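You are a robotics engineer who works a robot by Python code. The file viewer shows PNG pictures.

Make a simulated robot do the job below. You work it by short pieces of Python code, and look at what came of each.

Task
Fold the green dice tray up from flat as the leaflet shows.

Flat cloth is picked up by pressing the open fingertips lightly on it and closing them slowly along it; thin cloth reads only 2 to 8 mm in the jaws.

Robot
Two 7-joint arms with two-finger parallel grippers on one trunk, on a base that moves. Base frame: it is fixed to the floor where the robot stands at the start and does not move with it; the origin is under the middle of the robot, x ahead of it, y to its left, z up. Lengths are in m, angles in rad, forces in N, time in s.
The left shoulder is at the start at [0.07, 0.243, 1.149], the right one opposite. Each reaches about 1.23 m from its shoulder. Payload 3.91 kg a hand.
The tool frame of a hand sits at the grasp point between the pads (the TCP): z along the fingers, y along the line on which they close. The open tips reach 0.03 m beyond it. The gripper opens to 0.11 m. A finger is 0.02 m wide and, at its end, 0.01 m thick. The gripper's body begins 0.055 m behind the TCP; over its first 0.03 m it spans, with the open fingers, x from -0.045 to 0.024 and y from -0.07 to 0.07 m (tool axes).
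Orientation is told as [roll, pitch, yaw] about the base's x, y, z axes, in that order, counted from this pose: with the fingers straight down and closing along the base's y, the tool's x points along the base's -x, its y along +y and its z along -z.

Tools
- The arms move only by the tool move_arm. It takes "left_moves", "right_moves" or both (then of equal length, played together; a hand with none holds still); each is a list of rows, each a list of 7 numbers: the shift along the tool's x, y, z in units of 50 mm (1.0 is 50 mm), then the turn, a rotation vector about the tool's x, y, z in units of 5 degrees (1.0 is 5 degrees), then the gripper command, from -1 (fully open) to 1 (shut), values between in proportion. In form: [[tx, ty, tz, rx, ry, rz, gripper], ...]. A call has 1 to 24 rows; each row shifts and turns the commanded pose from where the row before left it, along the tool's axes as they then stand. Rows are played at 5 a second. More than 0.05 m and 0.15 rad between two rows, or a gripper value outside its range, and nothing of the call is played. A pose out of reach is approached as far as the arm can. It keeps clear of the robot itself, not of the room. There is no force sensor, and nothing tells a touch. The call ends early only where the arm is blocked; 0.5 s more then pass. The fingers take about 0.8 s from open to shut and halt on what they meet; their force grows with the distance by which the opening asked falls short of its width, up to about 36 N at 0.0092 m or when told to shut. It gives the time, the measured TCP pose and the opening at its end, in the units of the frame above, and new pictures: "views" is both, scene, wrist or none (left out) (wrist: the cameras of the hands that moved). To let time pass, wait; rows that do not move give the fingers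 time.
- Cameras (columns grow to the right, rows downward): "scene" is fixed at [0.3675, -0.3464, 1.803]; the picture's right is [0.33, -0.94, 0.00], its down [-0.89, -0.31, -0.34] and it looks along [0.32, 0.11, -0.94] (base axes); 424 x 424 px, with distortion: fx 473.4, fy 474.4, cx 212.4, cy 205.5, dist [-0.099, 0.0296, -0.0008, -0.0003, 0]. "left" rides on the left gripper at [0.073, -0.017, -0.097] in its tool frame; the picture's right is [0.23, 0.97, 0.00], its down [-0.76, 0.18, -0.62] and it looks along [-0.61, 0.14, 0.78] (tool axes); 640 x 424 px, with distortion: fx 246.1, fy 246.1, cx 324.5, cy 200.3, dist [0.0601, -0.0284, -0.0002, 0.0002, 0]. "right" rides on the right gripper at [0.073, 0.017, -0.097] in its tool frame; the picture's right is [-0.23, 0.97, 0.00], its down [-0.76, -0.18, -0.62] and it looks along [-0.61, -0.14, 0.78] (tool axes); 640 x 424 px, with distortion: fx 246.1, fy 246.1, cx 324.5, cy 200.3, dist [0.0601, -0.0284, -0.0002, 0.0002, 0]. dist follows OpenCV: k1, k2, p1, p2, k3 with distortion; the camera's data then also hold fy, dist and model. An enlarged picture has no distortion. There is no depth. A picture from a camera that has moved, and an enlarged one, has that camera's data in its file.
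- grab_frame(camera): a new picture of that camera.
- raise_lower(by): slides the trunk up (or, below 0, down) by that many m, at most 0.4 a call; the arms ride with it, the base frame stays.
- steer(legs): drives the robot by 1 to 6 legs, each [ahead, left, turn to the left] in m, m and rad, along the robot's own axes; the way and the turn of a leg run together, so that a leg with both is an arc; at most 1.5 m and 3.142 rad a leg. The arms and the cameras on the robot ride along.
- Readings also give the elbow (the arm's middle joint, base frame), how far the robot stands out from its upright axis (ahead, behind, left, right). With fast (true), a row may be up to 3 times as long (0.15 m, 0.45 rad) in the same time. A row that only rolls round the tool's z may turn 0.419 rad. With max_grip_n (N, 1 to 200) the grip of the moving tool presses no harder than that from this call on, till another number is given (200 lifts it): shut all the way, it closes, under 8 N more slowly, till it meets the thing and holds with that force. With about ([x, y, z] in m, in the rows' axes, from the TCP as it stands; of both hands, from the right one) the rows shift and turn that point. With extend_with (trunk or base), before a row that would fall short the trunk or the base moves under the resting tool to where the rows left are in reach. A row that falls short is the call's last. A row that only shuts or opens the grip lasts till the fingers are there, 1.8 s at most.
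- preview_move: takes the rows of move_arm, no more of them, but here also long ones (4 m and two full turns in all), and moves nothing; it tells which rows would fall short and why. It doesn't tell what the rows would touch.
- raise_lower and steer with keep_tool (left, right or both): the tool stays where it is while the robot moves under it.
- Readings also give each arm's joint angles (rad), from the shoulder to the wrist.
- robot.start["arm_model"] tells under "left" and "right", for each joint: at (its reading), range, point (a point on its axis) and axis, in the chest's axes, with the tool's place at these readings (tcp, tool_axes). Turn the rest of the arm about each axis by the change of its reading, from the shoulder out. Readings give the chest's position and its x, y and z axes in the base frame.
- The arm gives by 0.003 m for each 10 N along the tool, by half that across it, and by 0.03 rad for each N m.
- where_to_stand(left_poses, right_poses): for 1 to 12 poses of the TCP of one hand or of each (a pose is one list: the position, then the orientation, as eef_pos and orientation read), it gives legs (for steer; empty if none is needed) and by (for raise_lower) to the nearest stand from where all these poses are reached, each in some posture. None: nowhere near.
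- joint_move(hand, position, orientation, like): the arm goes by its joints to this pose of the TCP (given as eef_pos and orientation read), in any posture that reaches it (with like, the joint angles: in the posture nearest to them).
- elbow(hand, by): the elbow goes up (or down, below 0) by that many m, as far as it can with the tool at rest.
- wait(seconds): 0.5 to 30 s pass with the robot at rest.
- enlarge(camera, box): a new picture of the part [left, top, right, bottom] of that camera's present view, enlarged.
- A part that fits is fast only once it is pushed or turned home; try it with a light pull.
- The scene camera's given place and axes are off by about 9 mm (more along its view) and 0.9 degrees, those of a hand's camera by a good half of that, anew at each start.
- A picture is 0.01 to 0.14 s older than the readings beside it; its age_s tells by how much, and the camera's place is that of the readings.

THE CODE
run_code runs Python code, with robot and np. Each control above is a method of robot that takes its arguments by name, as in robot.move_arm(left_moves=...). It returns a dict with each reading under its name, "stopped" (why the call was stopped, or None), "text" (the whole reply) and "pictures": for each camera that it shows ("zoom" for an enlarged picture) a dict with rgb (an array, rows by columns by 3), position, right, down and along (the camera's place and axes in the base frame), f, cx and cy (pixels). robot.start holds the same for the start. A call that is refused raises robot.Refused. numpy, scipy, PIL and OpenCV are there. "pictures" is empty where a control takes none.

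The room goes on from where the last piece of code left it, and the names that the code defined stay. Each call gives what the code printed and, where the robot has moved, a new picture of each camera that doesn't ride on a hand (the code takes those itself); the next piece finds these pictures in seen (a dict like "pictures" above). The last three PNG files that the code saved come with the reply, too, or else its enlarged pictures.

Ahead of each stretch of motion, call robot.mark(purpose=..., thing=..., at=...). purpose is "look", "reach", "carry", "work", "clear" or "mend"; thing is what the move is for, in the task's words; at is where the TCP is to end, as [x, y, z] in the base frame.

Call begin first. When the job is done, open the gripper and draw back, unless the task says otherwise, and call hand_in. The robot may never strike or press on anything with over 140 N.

Request:
begin()

```text
The code runs in /workdir/runs/start0.
time_s: 0.0
left_eef_pos: [0.8194, -0.0593, 1.1383]
left_orientation: [0.002, 0.0, -0.001]
left_gripper_width: 0.1101
left_joint angles: [1.679, 0.323, -1.37, 1.485, -1.492, 1.808, -1.958]
left_elbow: [0.593, 0.381, 1.2111]
right_eef_pos: [0.5197, -0.5504, 1.1805]
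right_orientation: [0.002, 0.002, 0.0]
right_gripper_width: 0.1101
right_joint angles: [1.136, 1.52, -0.63, 2.108, -1.321, 2.009, -2.51]
right_elbow: [0.1258, -0.7831, 1.1558]
trunk travel left (down, up): [-0.594, 0.346]
robot x, y, heading: [-0.0007, 0.003, 0.003]
stands out: [0.876, 0.27, 0.462, 0.871]
chest position: [0.0102, -0.0048, 1.1483]
chest axes: [[1.0, 0.0, -0.0084], [0.0, 1.0, 0.0041], [0.0085, -0.0041, 1.0]]
at 0 s; pictures: scene
```

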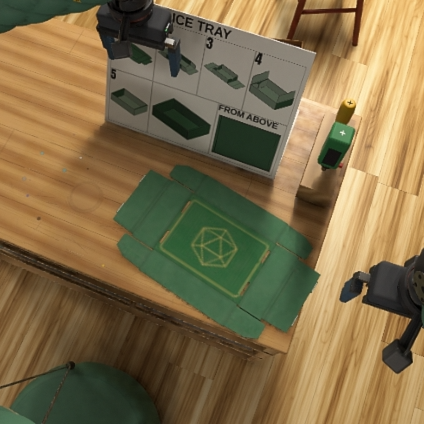

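```python
from PIL import Image
print(robot.start.keys())
print(robot.start['text'] if 'text' in robot.start else '')
print(robot.start['arm_model'])
s=robot.start['pictures']['scene']
for k in s:
    if k!='rgb': print(k,s[k])
r=robot.enlarge(camera='scene',box=[95,0,325,190])
print(r['text'])
Image.fromarray(r['pictures']['zoom']['rgb']).save('a.png')
r=robot.enlarge(camera='scene',box=[105,145,330,360])
Image.fromarray(r['pictures']['zoom']['rgb']).save('b.png')
print(r['pictures']['zoom']['rgb'].shape)
```

```text
dict_keys(['stopped', 'text', 'time_s', 'left_eef_pos', 'left_orientation', 'left_gripper_width', 'left_joint angles', 'left_elbow', 'right_eef_pos', 'right_orientation', 'right_gripper_width', 'right_joint angles', 'right_elbow', 'trunk travel left (down, up)', 'robot x, y, heading', 'stands out', 'chest position', 'chest axes', 'pictures', 'arm_model'])
time_s: 0.0
left_eef_pos: [0.8194, -0.0593, 1.1383]
left_orientation: [0.002, 0.0, -0.001]
left_gripper_width: 0.1101
left_joint angles: [1.679, 0.323, -1.37, 1.485, -1.492, 1.808, -1.958]
left_elbow: [0.593, 0.381, 1.2111]
right_eef_pos: [0.5197, -0.5504, 1.1805]
right_orientation: [0.002, 0.002, 0.0]
right_gripper_width: 0.1101
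right_joint angles: [1.136, 1.52, -0.63, 2.108, -1.321, 2.009, -2.51]
right_elbow: [0.1258, -0.7831, 1.1558]
trunk travel left (down, up): [-0.594, 0.346]
robot x, y, heading: [-0.0007, 0.003, 0.003]
stands out: [0.876, 0.27, 0.462, 0.871]
chest position: [0.0102, -0.0048, 1.1483]
chest axes: [[1.0, 0.0, -0.0084], [0.0, 1.0, 0.0041], [0.0085, -0.0041, 1.0]]
{'left': {'at': [1.67918, 0.32271, -1.36939, 1.48597, -1.49191, 1.80816, -1.95878], 'range': [[-1.15192, 2.96706], [-0.40143, 2.56563], [-2.56563, 2.56563], [0.03491, 2.51327], [-2.86234, 2.86234], [-2.00713, 2.00713], [-3.00197, 3.00197]], 'point': [[0.0603, 0.1605, 0.0006], [0.0603, 0.2472, 0.0003], [0.2131, 0.2987, 0.018], [0.5803, 0.3845, 0.0682], [0.6724, 0.2557, 0.1109], [0.796, -0.0491, 0.1948], [0.7969, -0.0495, 0.1398]], 'axis': [[0.0, -1.0, 0.0041], [-0.1165, 0.004, 0.9932], [-0.9419, -0.3176, -0.1092], [0.1772, -0.1937, -0.9649], [-0.3642, 0.8979, -0.2472], [0.9254, 0.3787, 0.0122], [-0.016, 0.0068, 0.9998]], 'slides': [False, False, False, False, False, False, False], 'tcp': [0.799, -0.0504, 0.0049], 'tool_axes': [[-0.9999, -0.0004, -0.016], [-0.0003, 1.0, -0.0068], [0.016, -0.0068, -0.9998]]}, 'right': {'at': [1.13586, 1.51966, -0.63006, 2.10801, -1.32209, 2.00905, -2.50909], 'range': [[-1.15192, 2.96706], [-0.40143, 2.56563], [-2.56563, 2.56563], [0.03491, 2.51327], [-2.86234, 2.86234], [-2.00713, 2.00713], [-3.00197, 3.00197]], 'point': [[0.0603, -0.1512, 0.0019], [0.0603, -0.2378, 0.0022], [0.0678, -0.3999, -0.0005], [0.1177, -0.7768, 0.0113], [0.2513, -0.722, 0.089], [0.4969, -0.5391, 0.2355], [0.4978, -0.5395, 0.1805]], 'axis': [[0.0, -1.0, 0.0041], [-0.4137, -0.0037, -0.9104], [0.0465, -0.9988, -0.0171], [-0.491, -0.0377, 0.8704], [0.7236, 0.5387, 0.4315], [-0.5911, 0.8065, -0.0156], [0.0157, -0.0078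, -0.9998]], 'slides': [False, False, False, False, False, False, False], 'tcp': [0.4999, -0.5406, 0.0455], 'tool_axes': [[-0.9999, -0.0001, -0.0157], [0.0001, 1.0, -0.0078], [0.0157, -0.0078, -0.9998]]}}
position [ 0.3675 -0.3464  1.803 ]
right [ 0.3271 -0.945   0.    ]
down [-0.889  -0.3077 -0.3392]
along [ 0.3205  0.1109 -0.9407]
f 473.4
cx 212.4
cy 205.5
fy 474.4
dist [-0.099   0.0296 -0.0008 -0.0003  0.    ]
model radial
age_s 0.041
1.80 times; it has an f, cx and cy of its own
(424, 424, 3)
at 0 s; pictures: a.png, b.png
```

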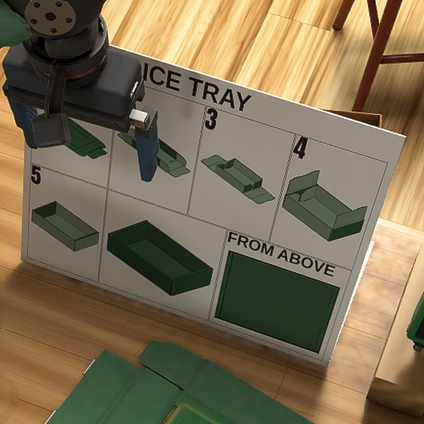

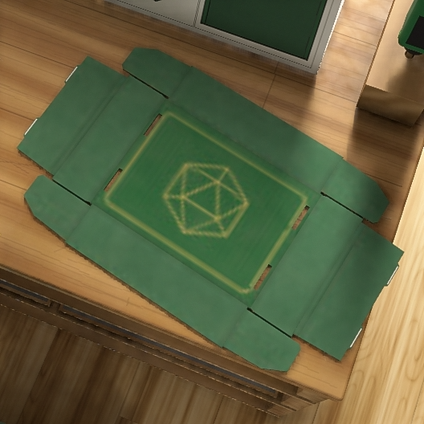

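```python
for c,n in (('left','a'),('right','b')):
    r=robot.grab_frame(camera=c)
    p=r['pictures'][c]
    Image.fromarray(p['rgb']).save(n+'.png')
    print({k:v for k,v in p.items() if k!='rgb'})
```

```text
{'position': array([ 0.7441, -0.0772,  1.236 ]), 'right': array([-0.2288,  0.9735,  0.0026]), 'down': array([0.7616, 0.1773, 0.6232]), 'along': array([ 0.6062,  0.1446, -0.782 ]), 'f': 246.1, 'cx': 324.5, 'cy': 200.3, 'fy': 246.1, 'dist': array([ 0.0601, -0.0284, -0.0002,  0.0002,  0.    ]), 'model': 'radial', 'age_s': 0.035}
{'position': array([ 0.4473, -0.5343,  1.2773]), 'right': array([2.275e-01, 9.738e-01, 3.000e-04]), 'down': array([ 0.7624, -0.1782,  0.6221]), 'along': array([ 0.6059, -0.1413, -0.7829]), 'f': 246.1, 'cx': 324.5, 'cy': 200.3, 'fy': 246.1, 'dist': array([ 0.0601, -0.0284, -0.0002,  0.0002,  0.    ]), 'model': 'radial', 'age_s': 0.034}
at 0 s; pictures: a.png, b.png
```

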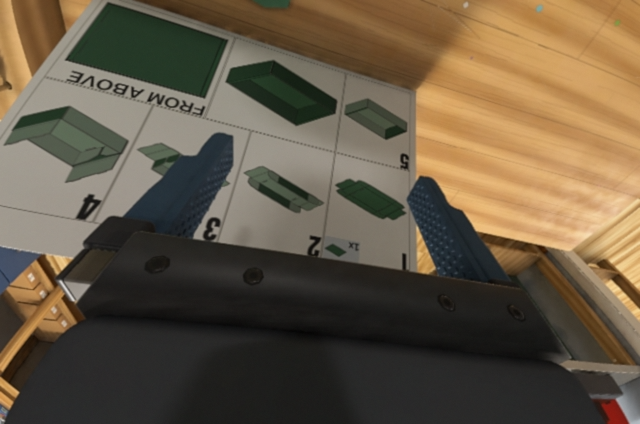

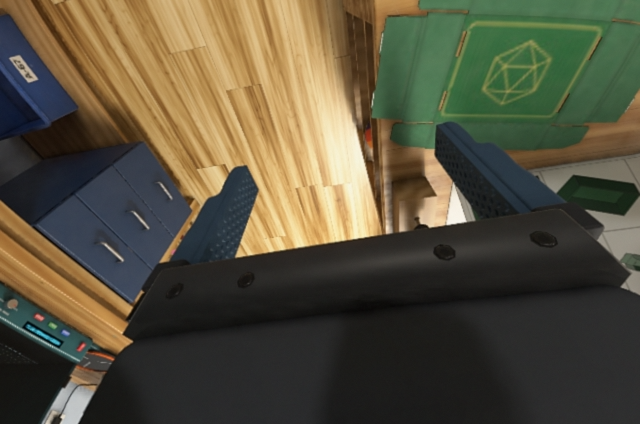

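```python
def zoom(cam,box,rot=0,size=None):
    r=robot.enlarge(camera=cam,box=box)
    im=Image.fromarray(r['pictures']['zoom']['rgb'])
    if rot: im=im.rotate(rot,expand=True)
    if size: im=im.resize((int(im.width*size),int(im.height*size)),Image.LANCZOS)
    return im,r['pictures']['zoom']
a,_=zoom('left',[310,160,430,270],180,1.5); a.save('a.png')
a,_=zoom('left',[225,145,345,240],180,1.5); a.save('b.png')
a,_=zoom('left',[0,80,140,220],180,1.5); a.save('c.png')
```

```text
at 0 s; pictures: a.png, b.png, c.png
```

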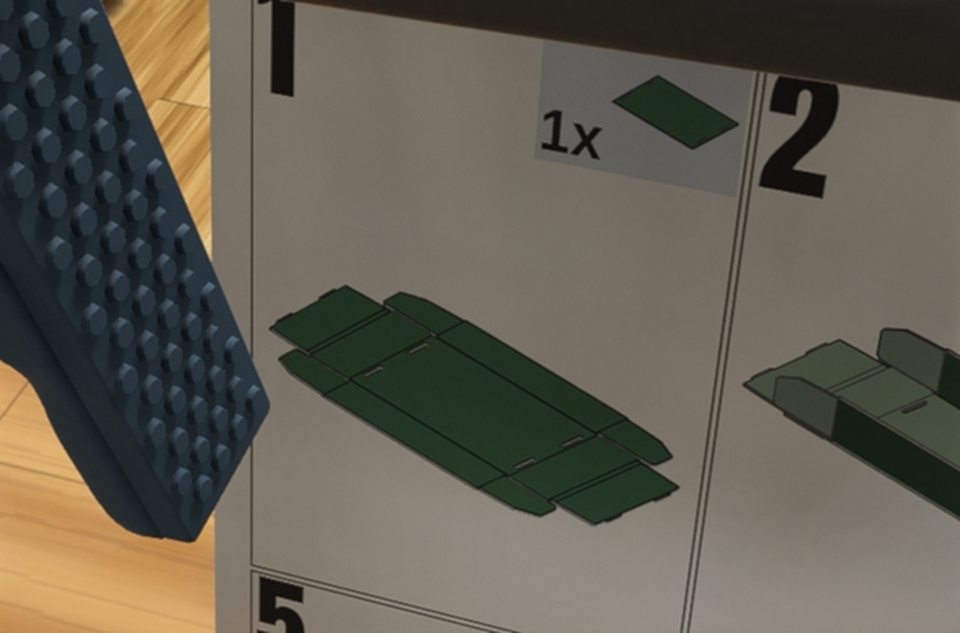

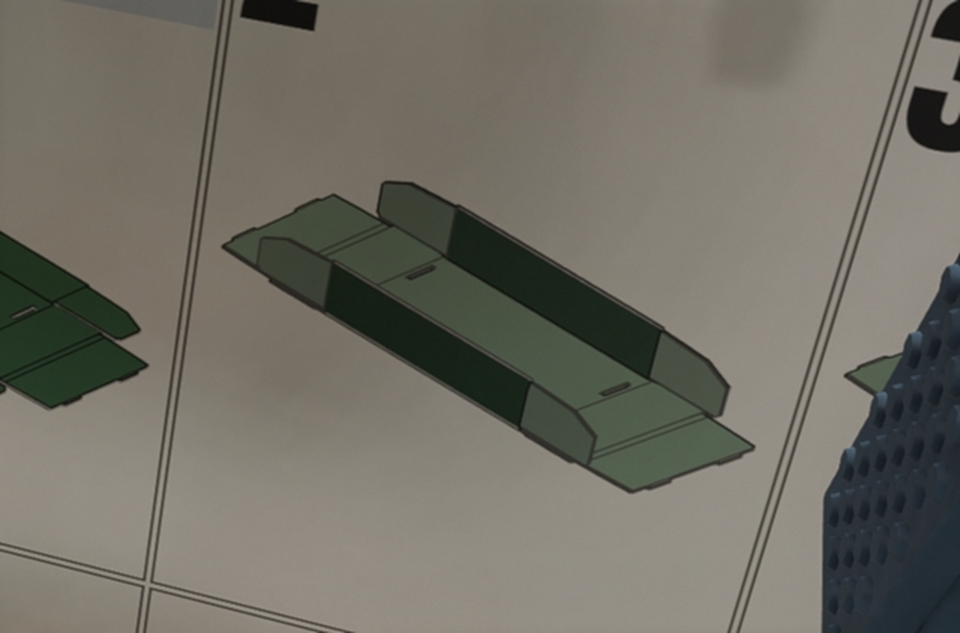

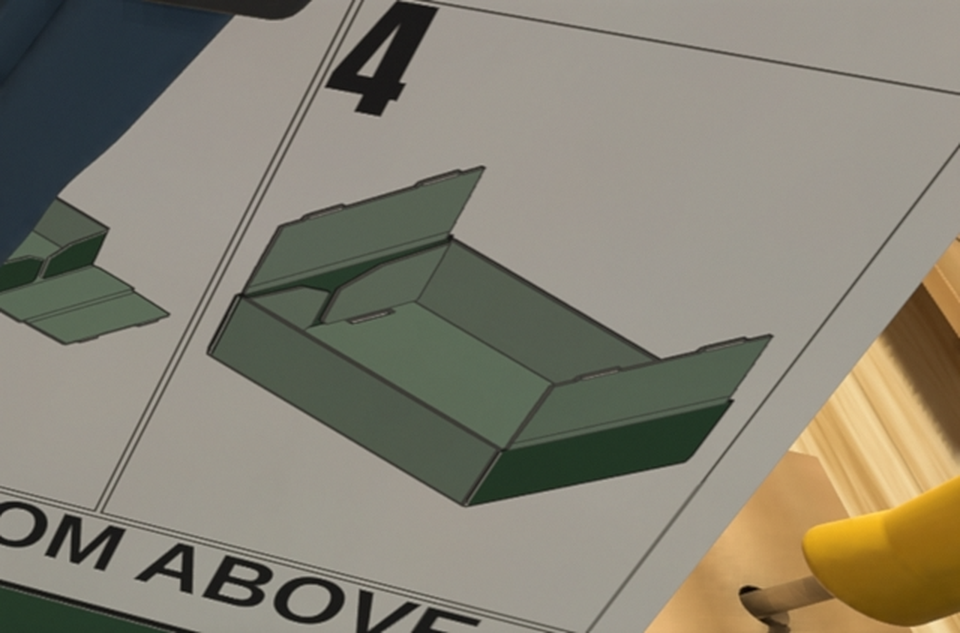

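```python
a,_=zoom('scene',[195,45,255,105],0,2); a.save('a.png')
a,_=zoom('scene',[240,58,305,123],0,2); a.save('b.png')
a,_=zoom('scene',[105,75,215,150],0,2); a.save('c.png')
```

```text
at 0 s; pictures: a.png, b.png, c.png
```

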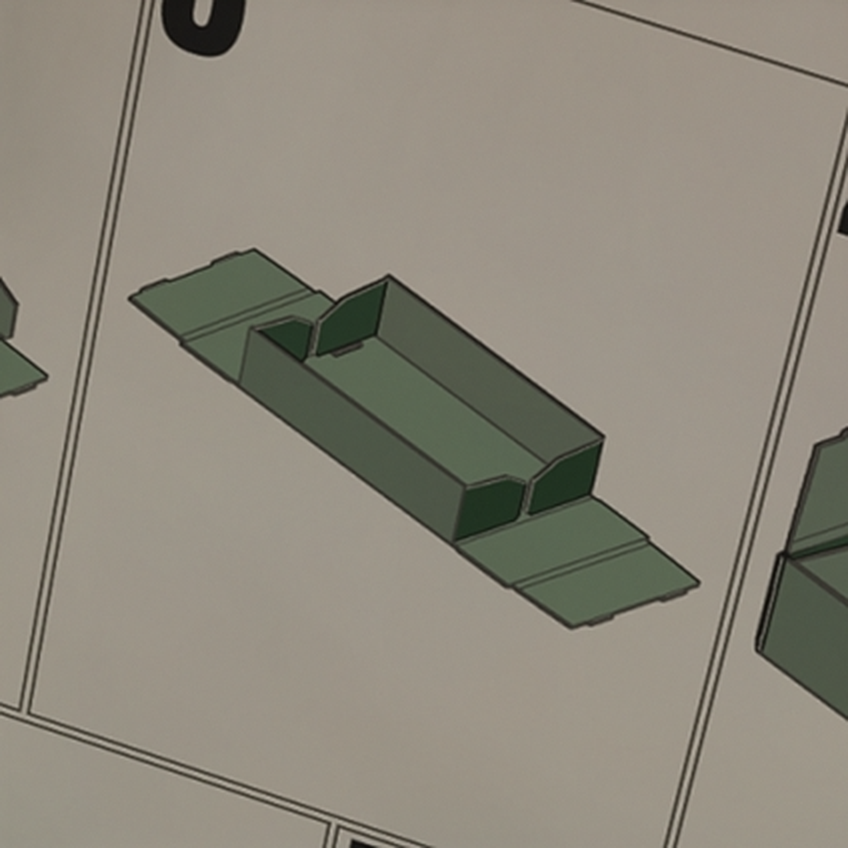

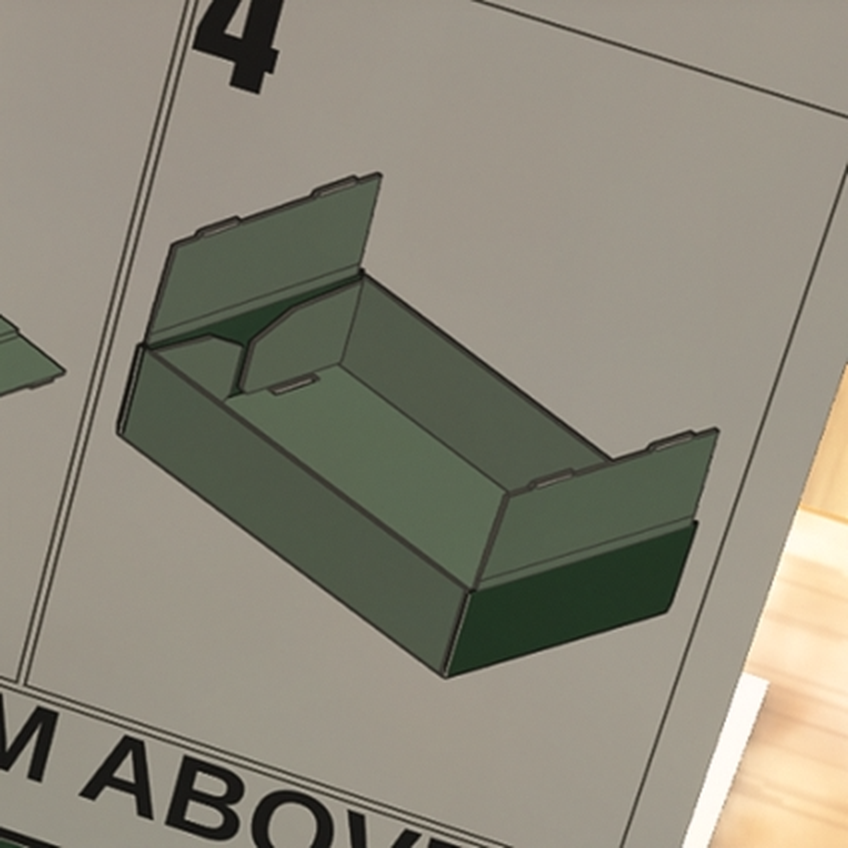

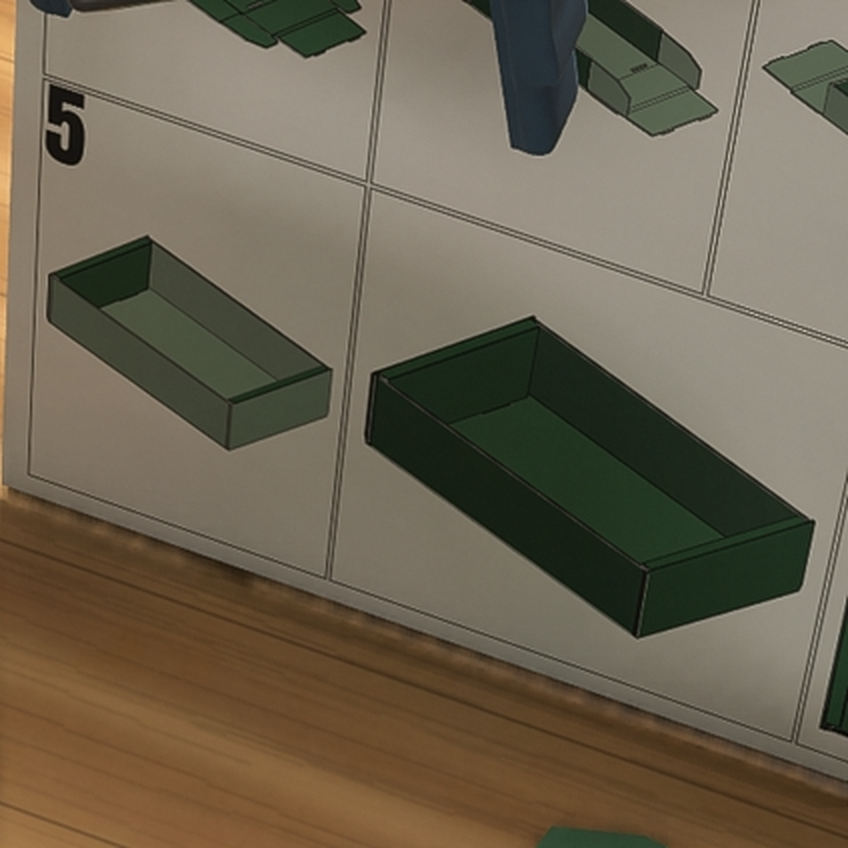

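```python
Z={}
a,Z['sL']=zoom('scene',[105,155,205,255],0,2); a.save('a.png')
a,Z['sR']=zoom('scene',[225,235,330,340],0,2); a.save('b.png')
a,Z['r']=zoom('right',[365,0,640,182],0,1.6); a.save('c.png')
for k in Z: print(k,{kk:v for kk,v in Z[k].items() if kk!='rgb'},Z[k]['rgb'].shape)
```

```text
sL {'position': array([ 0.3675, -0.3464,  1.803 ]), 'right': array([ 0.3271, -0.945 ,  0.    ]), 'down': array([-0.889 , -0.3077, -0.3392]), 'along': array([ 0.3205,  0.1109, -0.9407]), 'f': 1993.8, 'cx': 455.1, 'cy': 213.9, 'age_s': 0.041} (424, 424, 3)
sR {'position': array([ 0.3675, -0.3464,  1.803 ]), 'right': array([ 0.3271, -0.945 ,  0.    ]), 'down': array([-0.889 , -0.3077, -0.3392]), 'along': array([ 0.3205,  0.1109, -0.9407]), 'f': 1880.1, 'cx': -50.0, 'cy': -117.0, 'age_s': 0.041} (424, 424, 3)
r {'position': array([ 0.4473, -0.5343,  1.2773]), 'right': array([2.275e-01, 9.738e-01, 3.000e-04]), 'down': array([ 0.7624, -0.1782,  0.6221]), 'along': array([ 0.6059, -0.1413, -0.7829]), 'f': 559.0, 'cx': -89.4, 'cy': 462.6, 'age_s': 0.034} (422, 640, 3)
at 0 s; pictures: a.png, b.png, c.png
```

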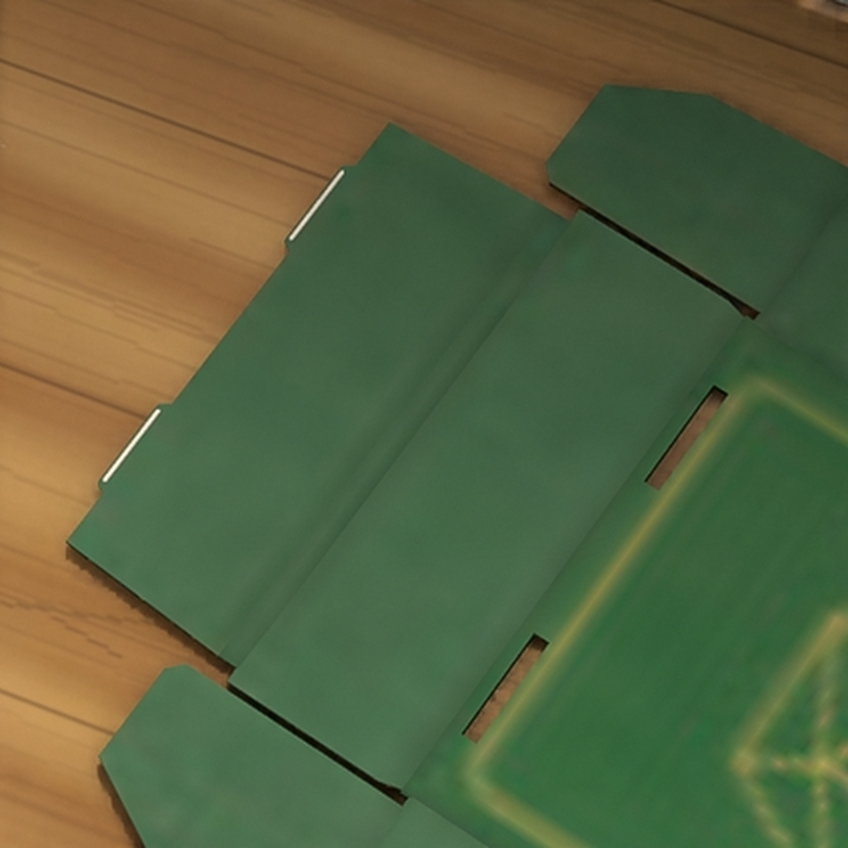

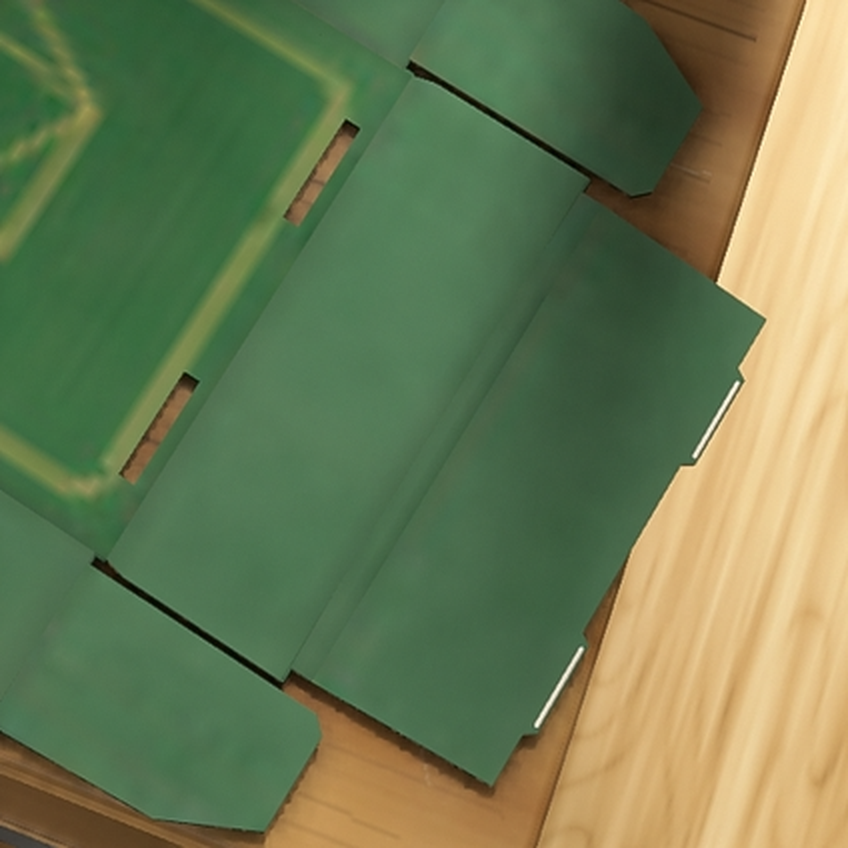

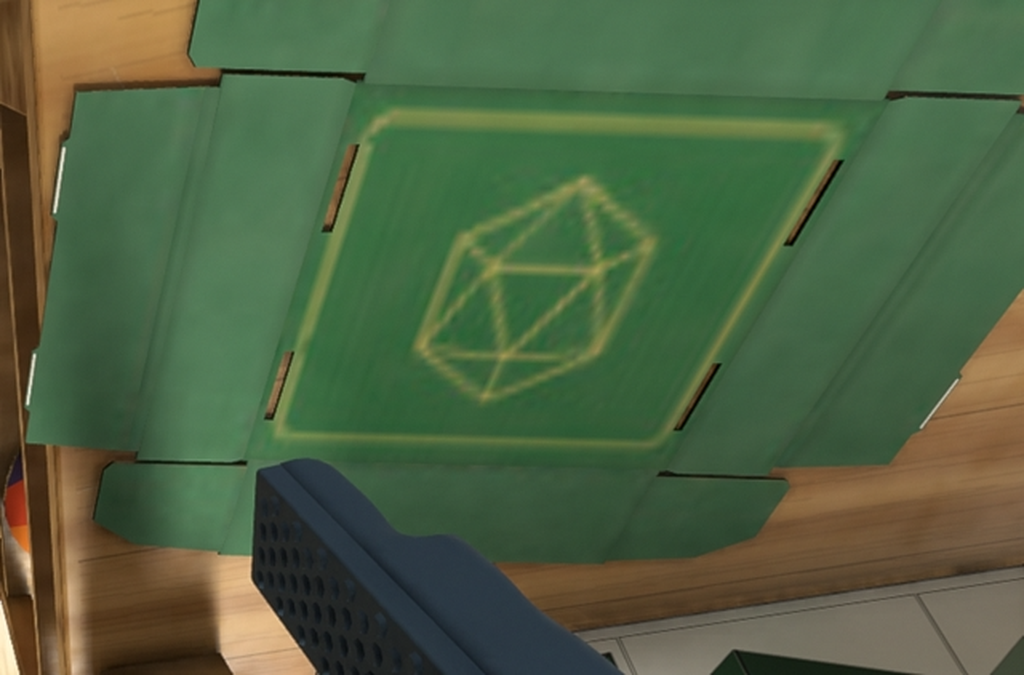

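```python
import cv2
from scipy.spatial.transform import Rotation as Rot
np.set_printoptions(precision=4,suppress=True,linewidth=160)
def ray(c,u,v,sc=1):
    u=(u+0.5)/sc-0.5; v=(v+0.5)/sc-0.5
    if 'dist' in c and c['dist'] is not None:
        K=np.array([[c['f'],0,c['cx']],[0,c.get('fy',c['f']),c['cy']],[0,0,1]])
        x,y=cv2.undistortPoints(np.array([[[u,v]]],float),K,np.array(c['dist']))[0,0]
    else:
        x=(u-c['cx'])/c['f']; y=(v-c['cy'])/c['f']
    d=x*np.array(c['right'])+y*np.array(c['down'])+np.array(c['along'])
    return np.array(c['position']),d/np.linalg.norm(d)
def onz(c,u,v,z,sc=1):
    o,d=ray(c,u,v,sc); return o+d*(z-o[2])/d[2]
def tri(*rs):
    A=np.zeros((3,3));b=np.zeros(3)
    for o,d in rs:
        M=np.eye(3)-np.outer(d,d);A+=M;b+=M@o
    p=np.linalg.solve(A,b)
    return p,[np.linalg.norm(np.cross(p-o,d)) for o,d in rs]
def proj(c,P,sc=1):
    P=np.atleast_2d(P)-np.array(c['position'])
    X=np.c_[P@np.array(c['right']),P@np.array(c['down']),P@np.array(c['along'])]
    if 'dist' in c:
        K=np.array([[c['f'],0,c['cx']],[0,c.get('fy',c['f']),c['cy']],[0,0,1]])
        uv=cv2.projectPoints(X,np.zeros(3),np.zeros(3),K,np.array(c['dist']))[0][:,0]
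    else:
        uv=X[:,:2]/X[:,2:]*c['f']+[c['cx'],c['cy']]
    return (uv+0.5)*sc-0.5
pairs={'slotRn':('sR',(160,428),(340.5,188)),'slotRf':('sR',(322,173),(279,385)),
'slotLn':('sL',(506,688),(814,202.5)),'slotLf':('sL',(687,437.5),(697.5,397)),
'flapRn':('sR',(491,785),(76,91)),'flapRf':('sR',(766,320),(27,442)),'flapLf':('sL',(390,123),(889,463)),
'wallRf':('sR',(589,178),(136,459)),'wallRn':('sR',(283,682),(222,74)),'wallLf':('sL',(580,209),(770,474)),'wallLn':('sL',(229,682),(1020,99))}
for k,(s,a,b) in pairs.items():
    print(k,*tri(ray(Z[s],*a,2),ray(Z['r'],*b,1.6)))
```

```text
slotRn [ 0.543  -0.3543  0.8528] [np.float64(0.001822645187448491), np.float64(0.0018226451874487318)]
slotRf [ 0.62   -0.3733  0.8495] [np.float64(0.0022513785171141285), np.float64(0.0022513785171140877)]
slotLn [ 0.5934 -0.1612  0.849 ] [np.float64(0.0013886818822876298), np.float64(0.0013886818822876725)]
slotLf [ 0.6704 -0.1805  0.8479] [np.float64(0.0015361018493203053), np.float64(0.0015361018493207075)]
flapRn [ 0.4857 -0.4572  0.858 ] [np.float64(0.0017527190415138154), np.float64(0.0017527190415138412)]
flapRf [ 0.6196 -0.4911  0.8514] [np.float64(0.002620493355589824), np.float64(0.002620493355589495)]
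flapLf [ 0.7277 -0.0765  0.8467] [np.float64(0.0013794334449360743), np.float64(0.0013794334449361123)]
wallRf [ 0.6422 -0.439   0.8463] [np.float64(0.002464551304494867), np.float64(0.0024645513044950452)]
wallRn [ 0.4932 -0.4023  0.8544] [np.float64(0.001592486932372032), np.float64(0.0015924869323720914)]
wallLf [ 0.7205 -0.1322  0.8474] [np.float64(0.0017212413083156515), np.float64(0.0017212413083153358)]
wallLn [ 0.573  -0.095   0.8464] [np.float64(0.0012403093378365545), np.float64(0.001240309337836495)]
at 0 s; pictures: none, as the robot has not moved
```

```python
def frame(cx,cy,yaw):
    # u: along the long axis (to robot's left), v: across (away from robot)
    v=np.array([np.cos(yaw),np.sin(yaw),0]); u=np.array([-np.sin(yaw),np.cos(yaw),0])
    return np.array([cx,cy,0]),u,v
def rect(cams,F,z,ur=(-0.26,0.26),vr=(-0.17,0.17),res=0.0004,grid=0.02):
    C,u,v=F
    us=np.arange(ur[1],ur[0],-res); vs=np.arange(vr[1],vr[0],-res)
    U,V=np.meshgrid(us,vs)
    P=C+U[...,None]*u+V[...,None]*v; P[...,2]=z
    out=np.zeros(U.shape+(3,),np.uint8)
    for c in cams:
        uv=proj(c,P.reshape(-1,3)).reshape(U.shape+(2,)).astype(np.float32)
        h,w=c['rgb'].shape[:2]
        m=(uv[...,0]>=0)&(uv[...,0]<w-1)&(uv[...,1]>=0)&(uv[...,1]<h-1)
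        im=cv2.remap(np.ascontiguousarray(c['rgb']),uv[...,0],uv[...,1],cv2.INTER_CUBIC)
        out[m]=im[m]
    if grid:
        for g in np.arange(-0.5,0.5,grid):
            x=int(round((ur[1]-g)/res)); y=int(round((vr[1]-g)/res))
            if 0<=x<out.shape[1]:
                out[::6,x]=(255,255,255); cv2.putText(out,'%d'%round(g*1000),(x+2,12),0,0.35,(255,255,0),1)
            if 0<=y<out.shape[0]:
                out[y,::6]=(255,255,255); cv2.putText(out,'%d'%round(g*1000),(2,y-2),0,0.35,(255,255,0),1)
    return Image.fromarray(out)
F0=frame(0.6067,-0.2673,np.radians(-14.4))
cams=[zoom('scene',[90,120,380,410])[1]]
for bx in ([105,155,205,255],[160,155,260,255],[220,190,320,290],[110,210,210,310],[170,240,270,340],[225,240,325,340]):
    cams.append(zoom('scene',bx)[1])
rect(cams,F0,0.850).save('a.png')
rect([Z['r']],F0,0.850).save('b.png')
```

```text
at 0 s; pictures: a.png, b.png
```

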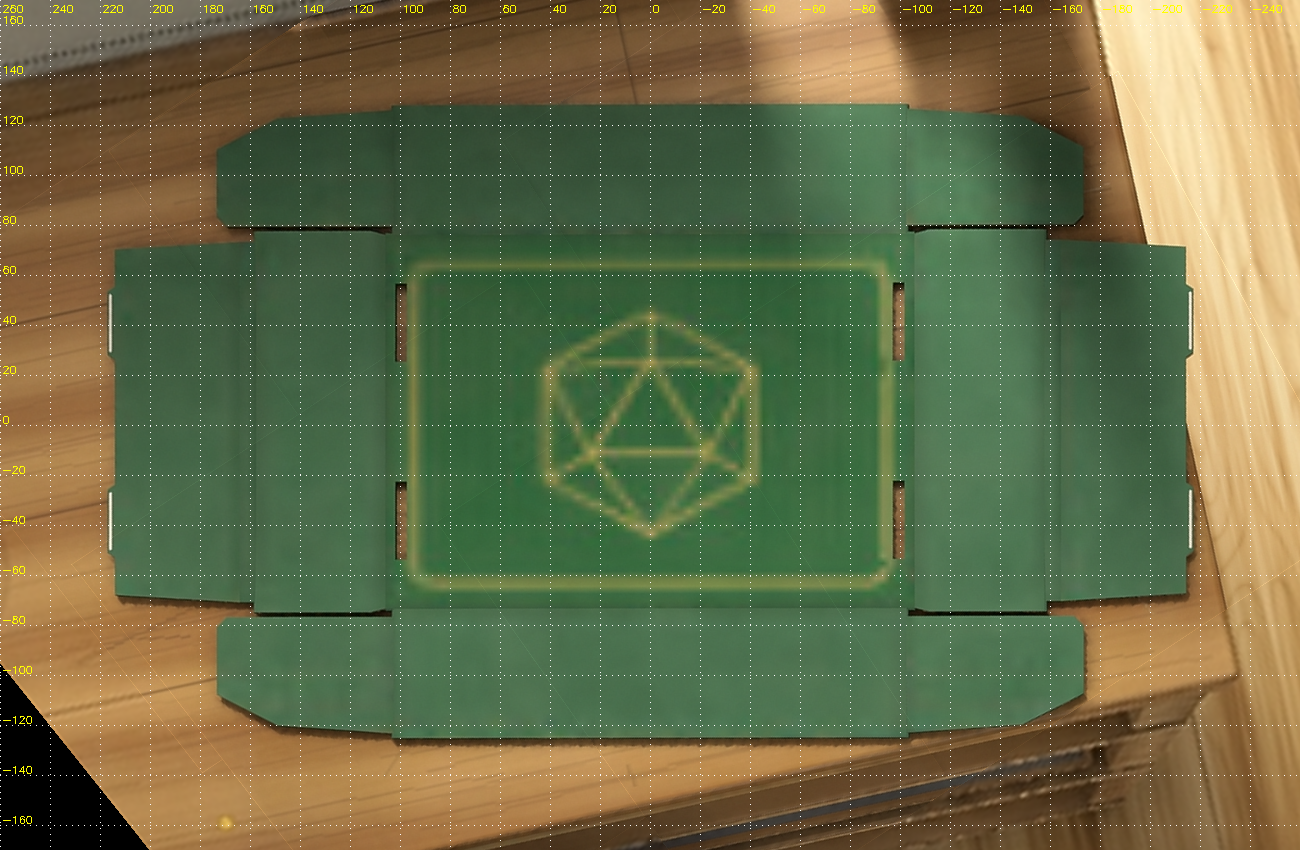

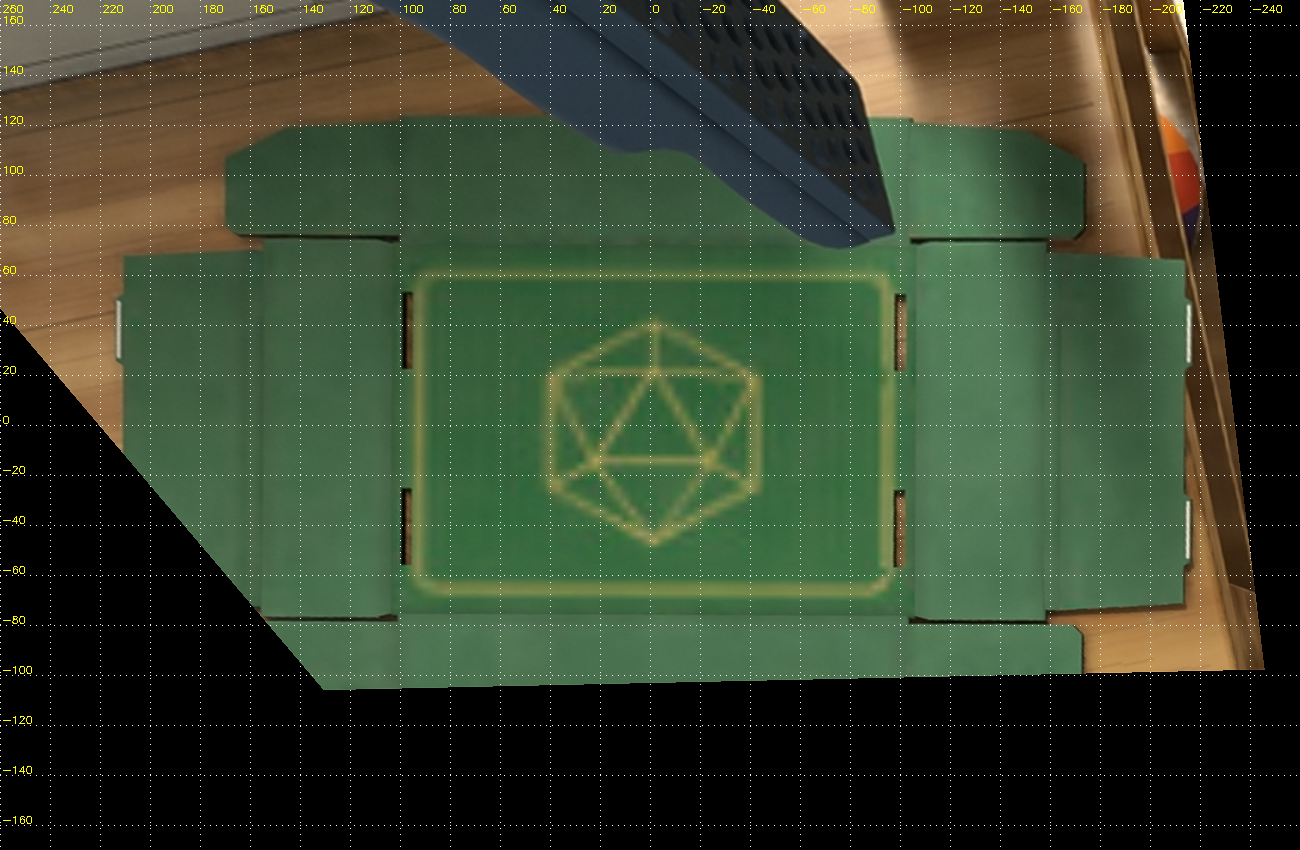

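```python
a,_=zoom('scene',[330,245,424,380],0,2); a.save('a.png')
ims=[zoom('scene',b)[0] for b in ([105,195,155,245],[125,245,175,295],[215,295,265,345],[255,295,305,345])]
W=Image.new('RGB',(848,848))
for i,im in enumerate(ims): W.paste(im,((i%2)*424,(i//2)*424))
W.save('b.png')
ims=[zoom('right',b)[0] for b in ([365,5,455,65],[360,95,450,155],[170,155,290,235],[410,110,530,190])]
W=Image.new('RGB',(1280,848))
for i,im in enumerate(ims): W.paste(im,((i%2)*640,(i//2)*424))
W.save('c.png')
```

```text
at 0 s; pictures: a.png, b.png, c.png
```

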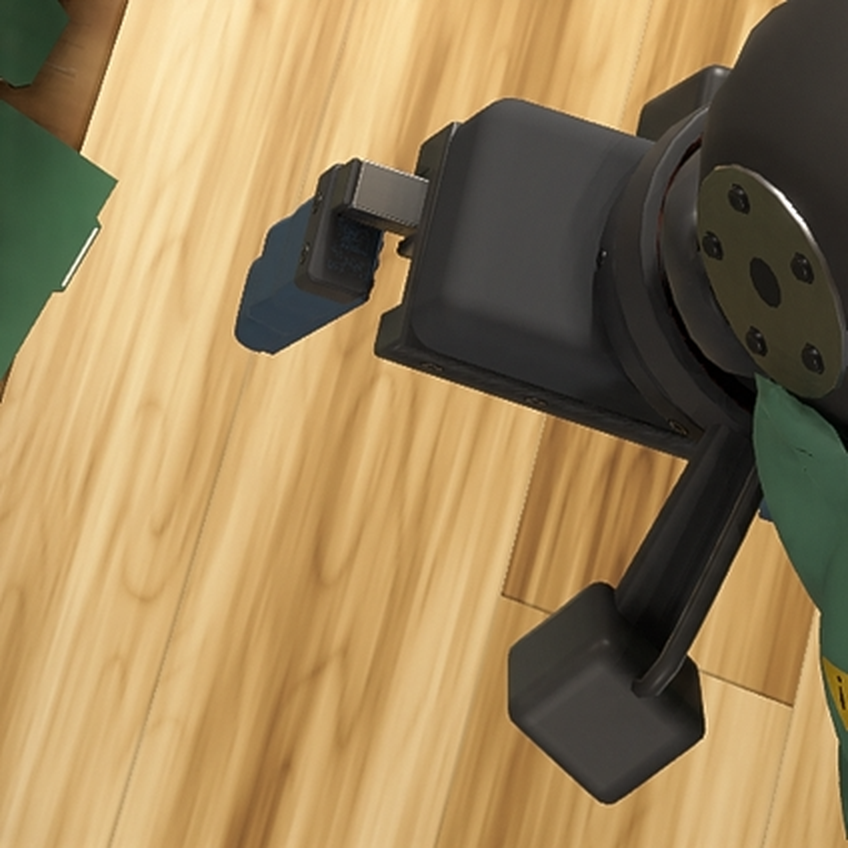

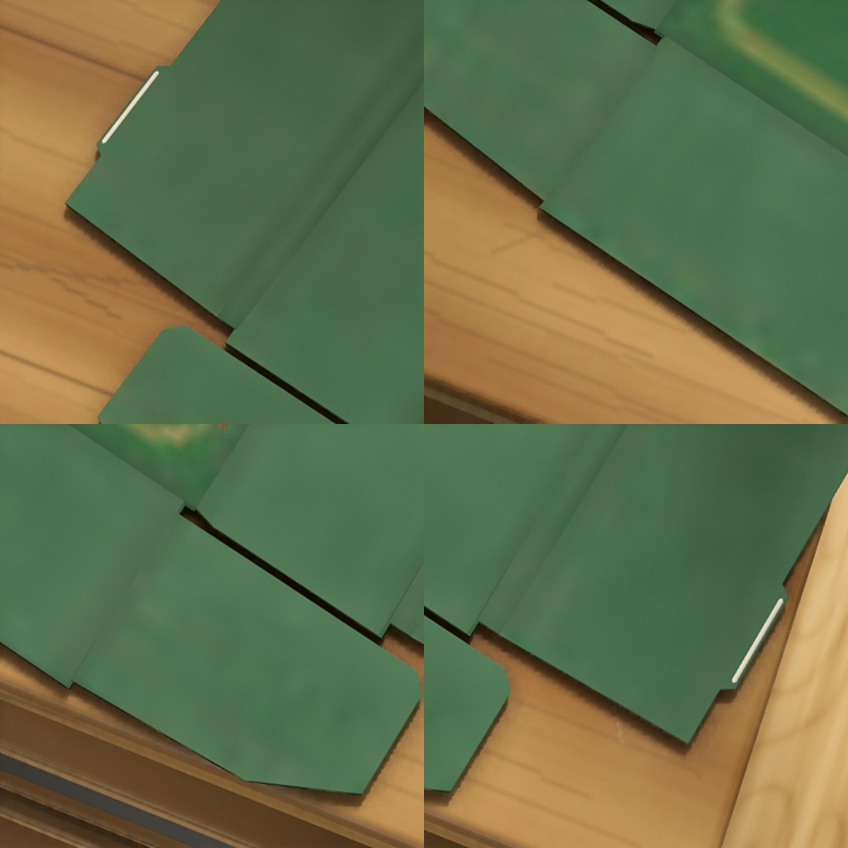

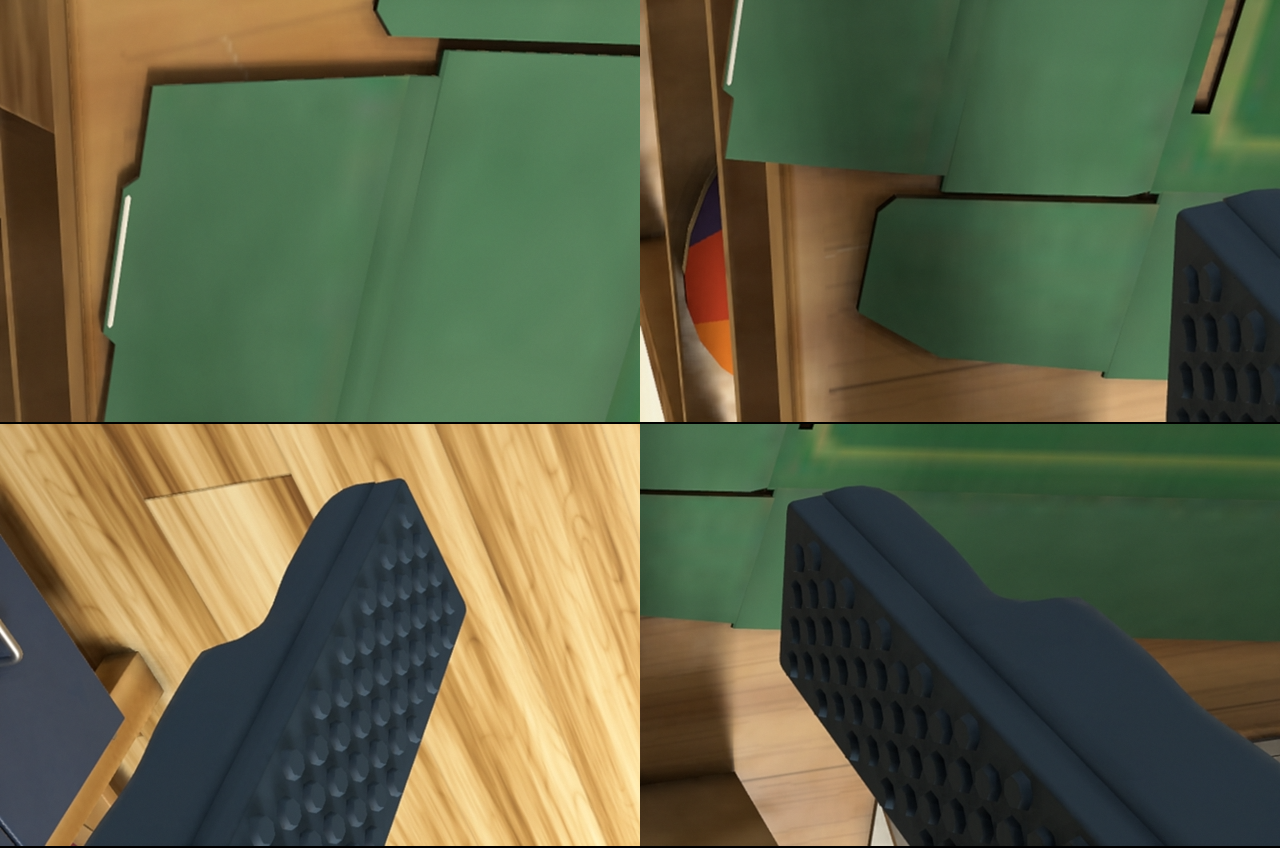

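```python
S0=robot.start['pictures']['scene']
Lc=robot.grab_frame(camera='left')['pictures']['left']
zt=0.848
print('leaflet bottom L',onz(S0,107,123,zt),'R',onz(S0,274,178,zt))
# leaflet features seen in both
print('4',tri(ray(S0,259,59),ray(Lc,90,206)))
print('5',tri(ray(S0,113,74),ray(Lc,404,161)))
print('3',tri(ray(S0,209,44),ray(Lc,212,229)))
print('BL',tri(ray(S0,107,123),ray(Lc,415,89)))
print('block near corners',onz(S0,297,196,zt),onz(S0,322,205,zt))
print('table corner',onz(S0,287,353,zt),onz(S0,0,240,zt),onz(S0,362,116,zt))
AM=robot.start['arm_model']
def Rori(o): return Rot.from_euler('xyz',o).as_matrix()@np.diag([-1.,1,-1])
def oriR(R): return Rot.from_matrix(R@np.diag([-1.,1,-1])).as_euler('xyz')
def fk(h,q,st):
    m=AM[h]; R=np.eye(3); t=np.zeros(3); pts=[];axs=[]
    for i in range(7):
        a=R@np.array(m['axis'][i]); a/=np.linalg.norm(a); p=R@np.array(m['point'][i])+t
        pts.append(p);axs.append(a)
        Q=Rot.from_rotvec(a*(q[i]-m['at'][i])).as_matrix()
        R=Q@R; t=Q@(t-p)+p
    Cx=np.array(st['chest axes']).T; c=np.array(st['chest position'])
    return Cx@(R@np.array(m['tcp'])+t)+c, Cx@R@np.array(m['tool_axes']).T, np.array(pts)@Cx.T+c, np.array(axs)@Cx.T
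for h in ('left','right'):
    p,R,pts,_=fk(h,robot.start[h+'_joint angles'],robot.start); print(p,oriR(R),pts[3])
```

```text
leaflet bottom L [0.804  0.0618 0.848 ] R [ 0.7976 -0.3406  0.848 ]
4 (array([ 0.929 , -0.2457,  1.0626]), [np.float64(0.0021718796681763136), np.float64(0.002171879668176203)])
5 (array([0.8898, 0.0717, 0.9224]), [np.float64(0.003528111986202586), np.float64(0.0035281119862025424)])
3 (array([ 0.931 , -0.144 ,  1.0646]), [np.float64(0.003780128243997266), np.float64(0.0037801282439973902)])
BL (array([0.817 , 0.0803, 0.8203]), [np.float64(0.0061498284974534105), np.float64(0.006149828497453335)])
block near corners [ 0.7735 -0.4     0.848 ] [ 0.7712 -0.4569  0.848 ]
table corner [ 0.452  -0.4712  0.848 ] [0.471  0.1682 0.848 ] [ 1.0163 -0.4914  0.848 ]
[ 0.8098 -0.0548  1.1459] [-0.0024 -0.0071  0.0024] [0.5911 0.3796 1.2131]
[ 0.5103 -0.5456  1.1875] [-0.003  -0.0069  0.0011] [ 0.1278 -0.7817  1.1555]
at 0 s; pictures: none, as the robot has not moved
```

```python
from scipy.spatial.transform import Slerp
K=np.array([0,0,1.])
ST=robot.start
CMD={h:[np.array(ST[h+'_eef_pos'],float),Rori(ST[h+'_orientation']),0.11] for h in ('left','right')}
def meas(h,st=None):
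    st=st or ST
    return np.array(st[h+'_eef_pos'],float),Rori(st[h+'_orientation'])
def rv(ax,deg): return Rot.from_rotvec(np.array(ax,float)/np.linalg.norm(ax)*np.radians(deg)).as_matrix()
def Rdown(xdir):
    x=np.array(xdir,float); z=-K; return np.c_[x,np.cross(z,x),z]
def W(F,u,v,z): return F[0]*[1,1,0]+u*F[1]+v*F[2]+z*K
def B(F,p): d=np.array(p)-F[0]; return np.array([d@F[1],d@F[2],p[2]])
def seg(a,b,n,ease=False):
    out=[]
    dR=Rot.from_matrix(a[1].T@b[1]).as_rotvec()
    for i in range(1,n+1):
        s=i/n
        if ease: s=0.5*s+0.5*(3*s*s-2*s**3)
        out.append([a[0]+(b[0]-a[0])*s,a[1]@Rot.from_rotvec(dR*s).as_matrix(),a[2]+(b[2]-a[2])*s])
    return out
def rows(h,poses):
    p,R,_=CMD[h]; out=[]
    for q,Q,w in poses:
        t=R.T@(q-p)/0.05; r=np.degrees(Rot.from_matrix(R.T@Q).as_rotvec())/5
        out.append([float(x) for x in (*t,*r,np.clip(1-2*w/0.11,-1,1))]); p,R=q,Q
    return out
def args(L,R):
    a={}
    if L and R:
        n=max(len(L),len(R)); L=L+[L[-1]]*(n-len(L)); R=R+[R[-1]]*(n-len(R))
    if L: a['left_moves']=rows('left',L)
    if R: a['right_moves']=rows('right',R)
    return a
def prev(L=None,R=None):
    r=robot.preview_move(**args(L,R)); print(r['text']); return r
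LOG=[]
def play(L=None,R=None,**kw):
    global ST
    r=robot.move_arm(**args(L,R),**kw); ST=r; LOG.append(r)
    if L: CMD['left']=list(L[-1])
    if R: CMD['right']=list(R[-1])
    print('t',r['time_s'],'stopped',r['stopped'])
    if r['stopped']: print(r['text'])
    for h in ('left','right'):
        p,Q=meas(h)
        print(h,'meas',p,'err mm',(p-CMD[h][0])*1000,'rot deg',np.degrees(Rot.from_matrix(Q@CMD[h][1].T).as_rotvec()),'w',r[h+'_gripper_width'],'q',r[h+'_joint angles'])
    return r
F=F0; ZT=0.848
def holder(F,side,u,v,z,tilt=27,w=0.05):
    # side +1: hand leans toward +u.  (u,v,z): the lowest edge of the fingertips
    R=rv(np.cross(K,side*F[1]),tilt)@Rdown(-side*F[1])
    return [W(F,u,v,z)-R@np.array([-0.01,0,0.03]),R,w]
def padpose(F,side,u,v,z,out,tilt=35,lean=4,w=0.068):
    # pad corner of the finger on the 'out' side (sign of v) at (u,v,z)
    R=rv(np.cross(K,out*F[2]),lean)@rv(np.cross(K,side*F[1]),tilt)@Rdown(-side*F[1])
    s=np.sign(R[:,1]@(out*F[2]))
    return [W(F,u,v,z)-R@np.array([-0.01,s*w/2,0.03]),R,w]
Lh=holder(F,1,0.025,0,ZT+0.05); Rh=padpose(F,-1,-0.05,-0.138,ZT+0.05,-1)
print(Lh[0],oriR(Lh[1]),Rh[0],oriR(Rh[1]))
PL=seg(CMD['left'],Lh,18,True); PR=seg(CMD['right'],Rh,18,True)
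r=prev(PL,PR); print(r.keys())
r=prev(PL+seg(Lh,holder(F,1,0.025,0,ZT),2),PR+[padpose(F,-1,-0.05,-0.13,ZT,-1),padpose(F,-1,-0.05,-0.05,ZT+0.035,-1),padpose(F,-1,-0.05,0.05,ZT+0.035,1),padpose(F,-1,-0.05,0.13,ZT,1)])
```

```text
[ 0.6141 -0.2385  0.9293] [0.     0.4712 1.3195] [ 0.4892 -0.2981  0.9306] [ 0.0852  0.6092 -1.7733]
every row is in reach
dict_keys(['stopped', 'text', 'every row is in reach', 'pictures'])
every row is in reach
at 0 s; pictures: scene
```

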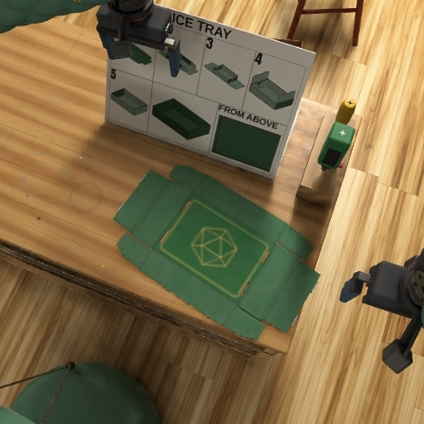

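```python
robot.mark(purpose='reach',thing='green dice tray: base and near long wall',at=[float(x) for x in Rh[0]])
VIEWS=[]
def snap(cams=('left','right'),save=True):
    out={}
    for c in cams:
        p=robot.grab_frame(camera=c)['pictures'][c]; out[c]=p
        if save: Image.fromarray(p['rgb']).save(c+'.png')
    VIEWS.append((ST,out)); return out
v0=snap(save=False)
Lm=seg(CMD['left'],Lh,18,True)[11]; Rm=seg(CMD['right'],Rh,18,True)[11]
play(seg(CMD['left'],Lm,12,True),seg(CMD['right'],Rm,12,True))
v1=snap()
```

```text
t 4.0 stopped None
left meas [ 0.6748 -0.1859  0.9948] err mm [-0.1215 -0.4796  3.5951] rot deg [-0.1048  0.2559 -0.0639] w 0.0682 q [1.473, 0.291, -1.4, 1.754, -1.456, 1.431, -0.771]
right meas [ 0.4978 -0.3726  1.0055] err mm [-0.4107  0.2214  0.8498] rot deg [0.0187 0.1189 0.0992] w 0.0799 q [0.885, 1.569, -0.805, 2.365, -1.213, 1.274, -1.14]
at 4 s; pictures: scene, left.png, right.png
```

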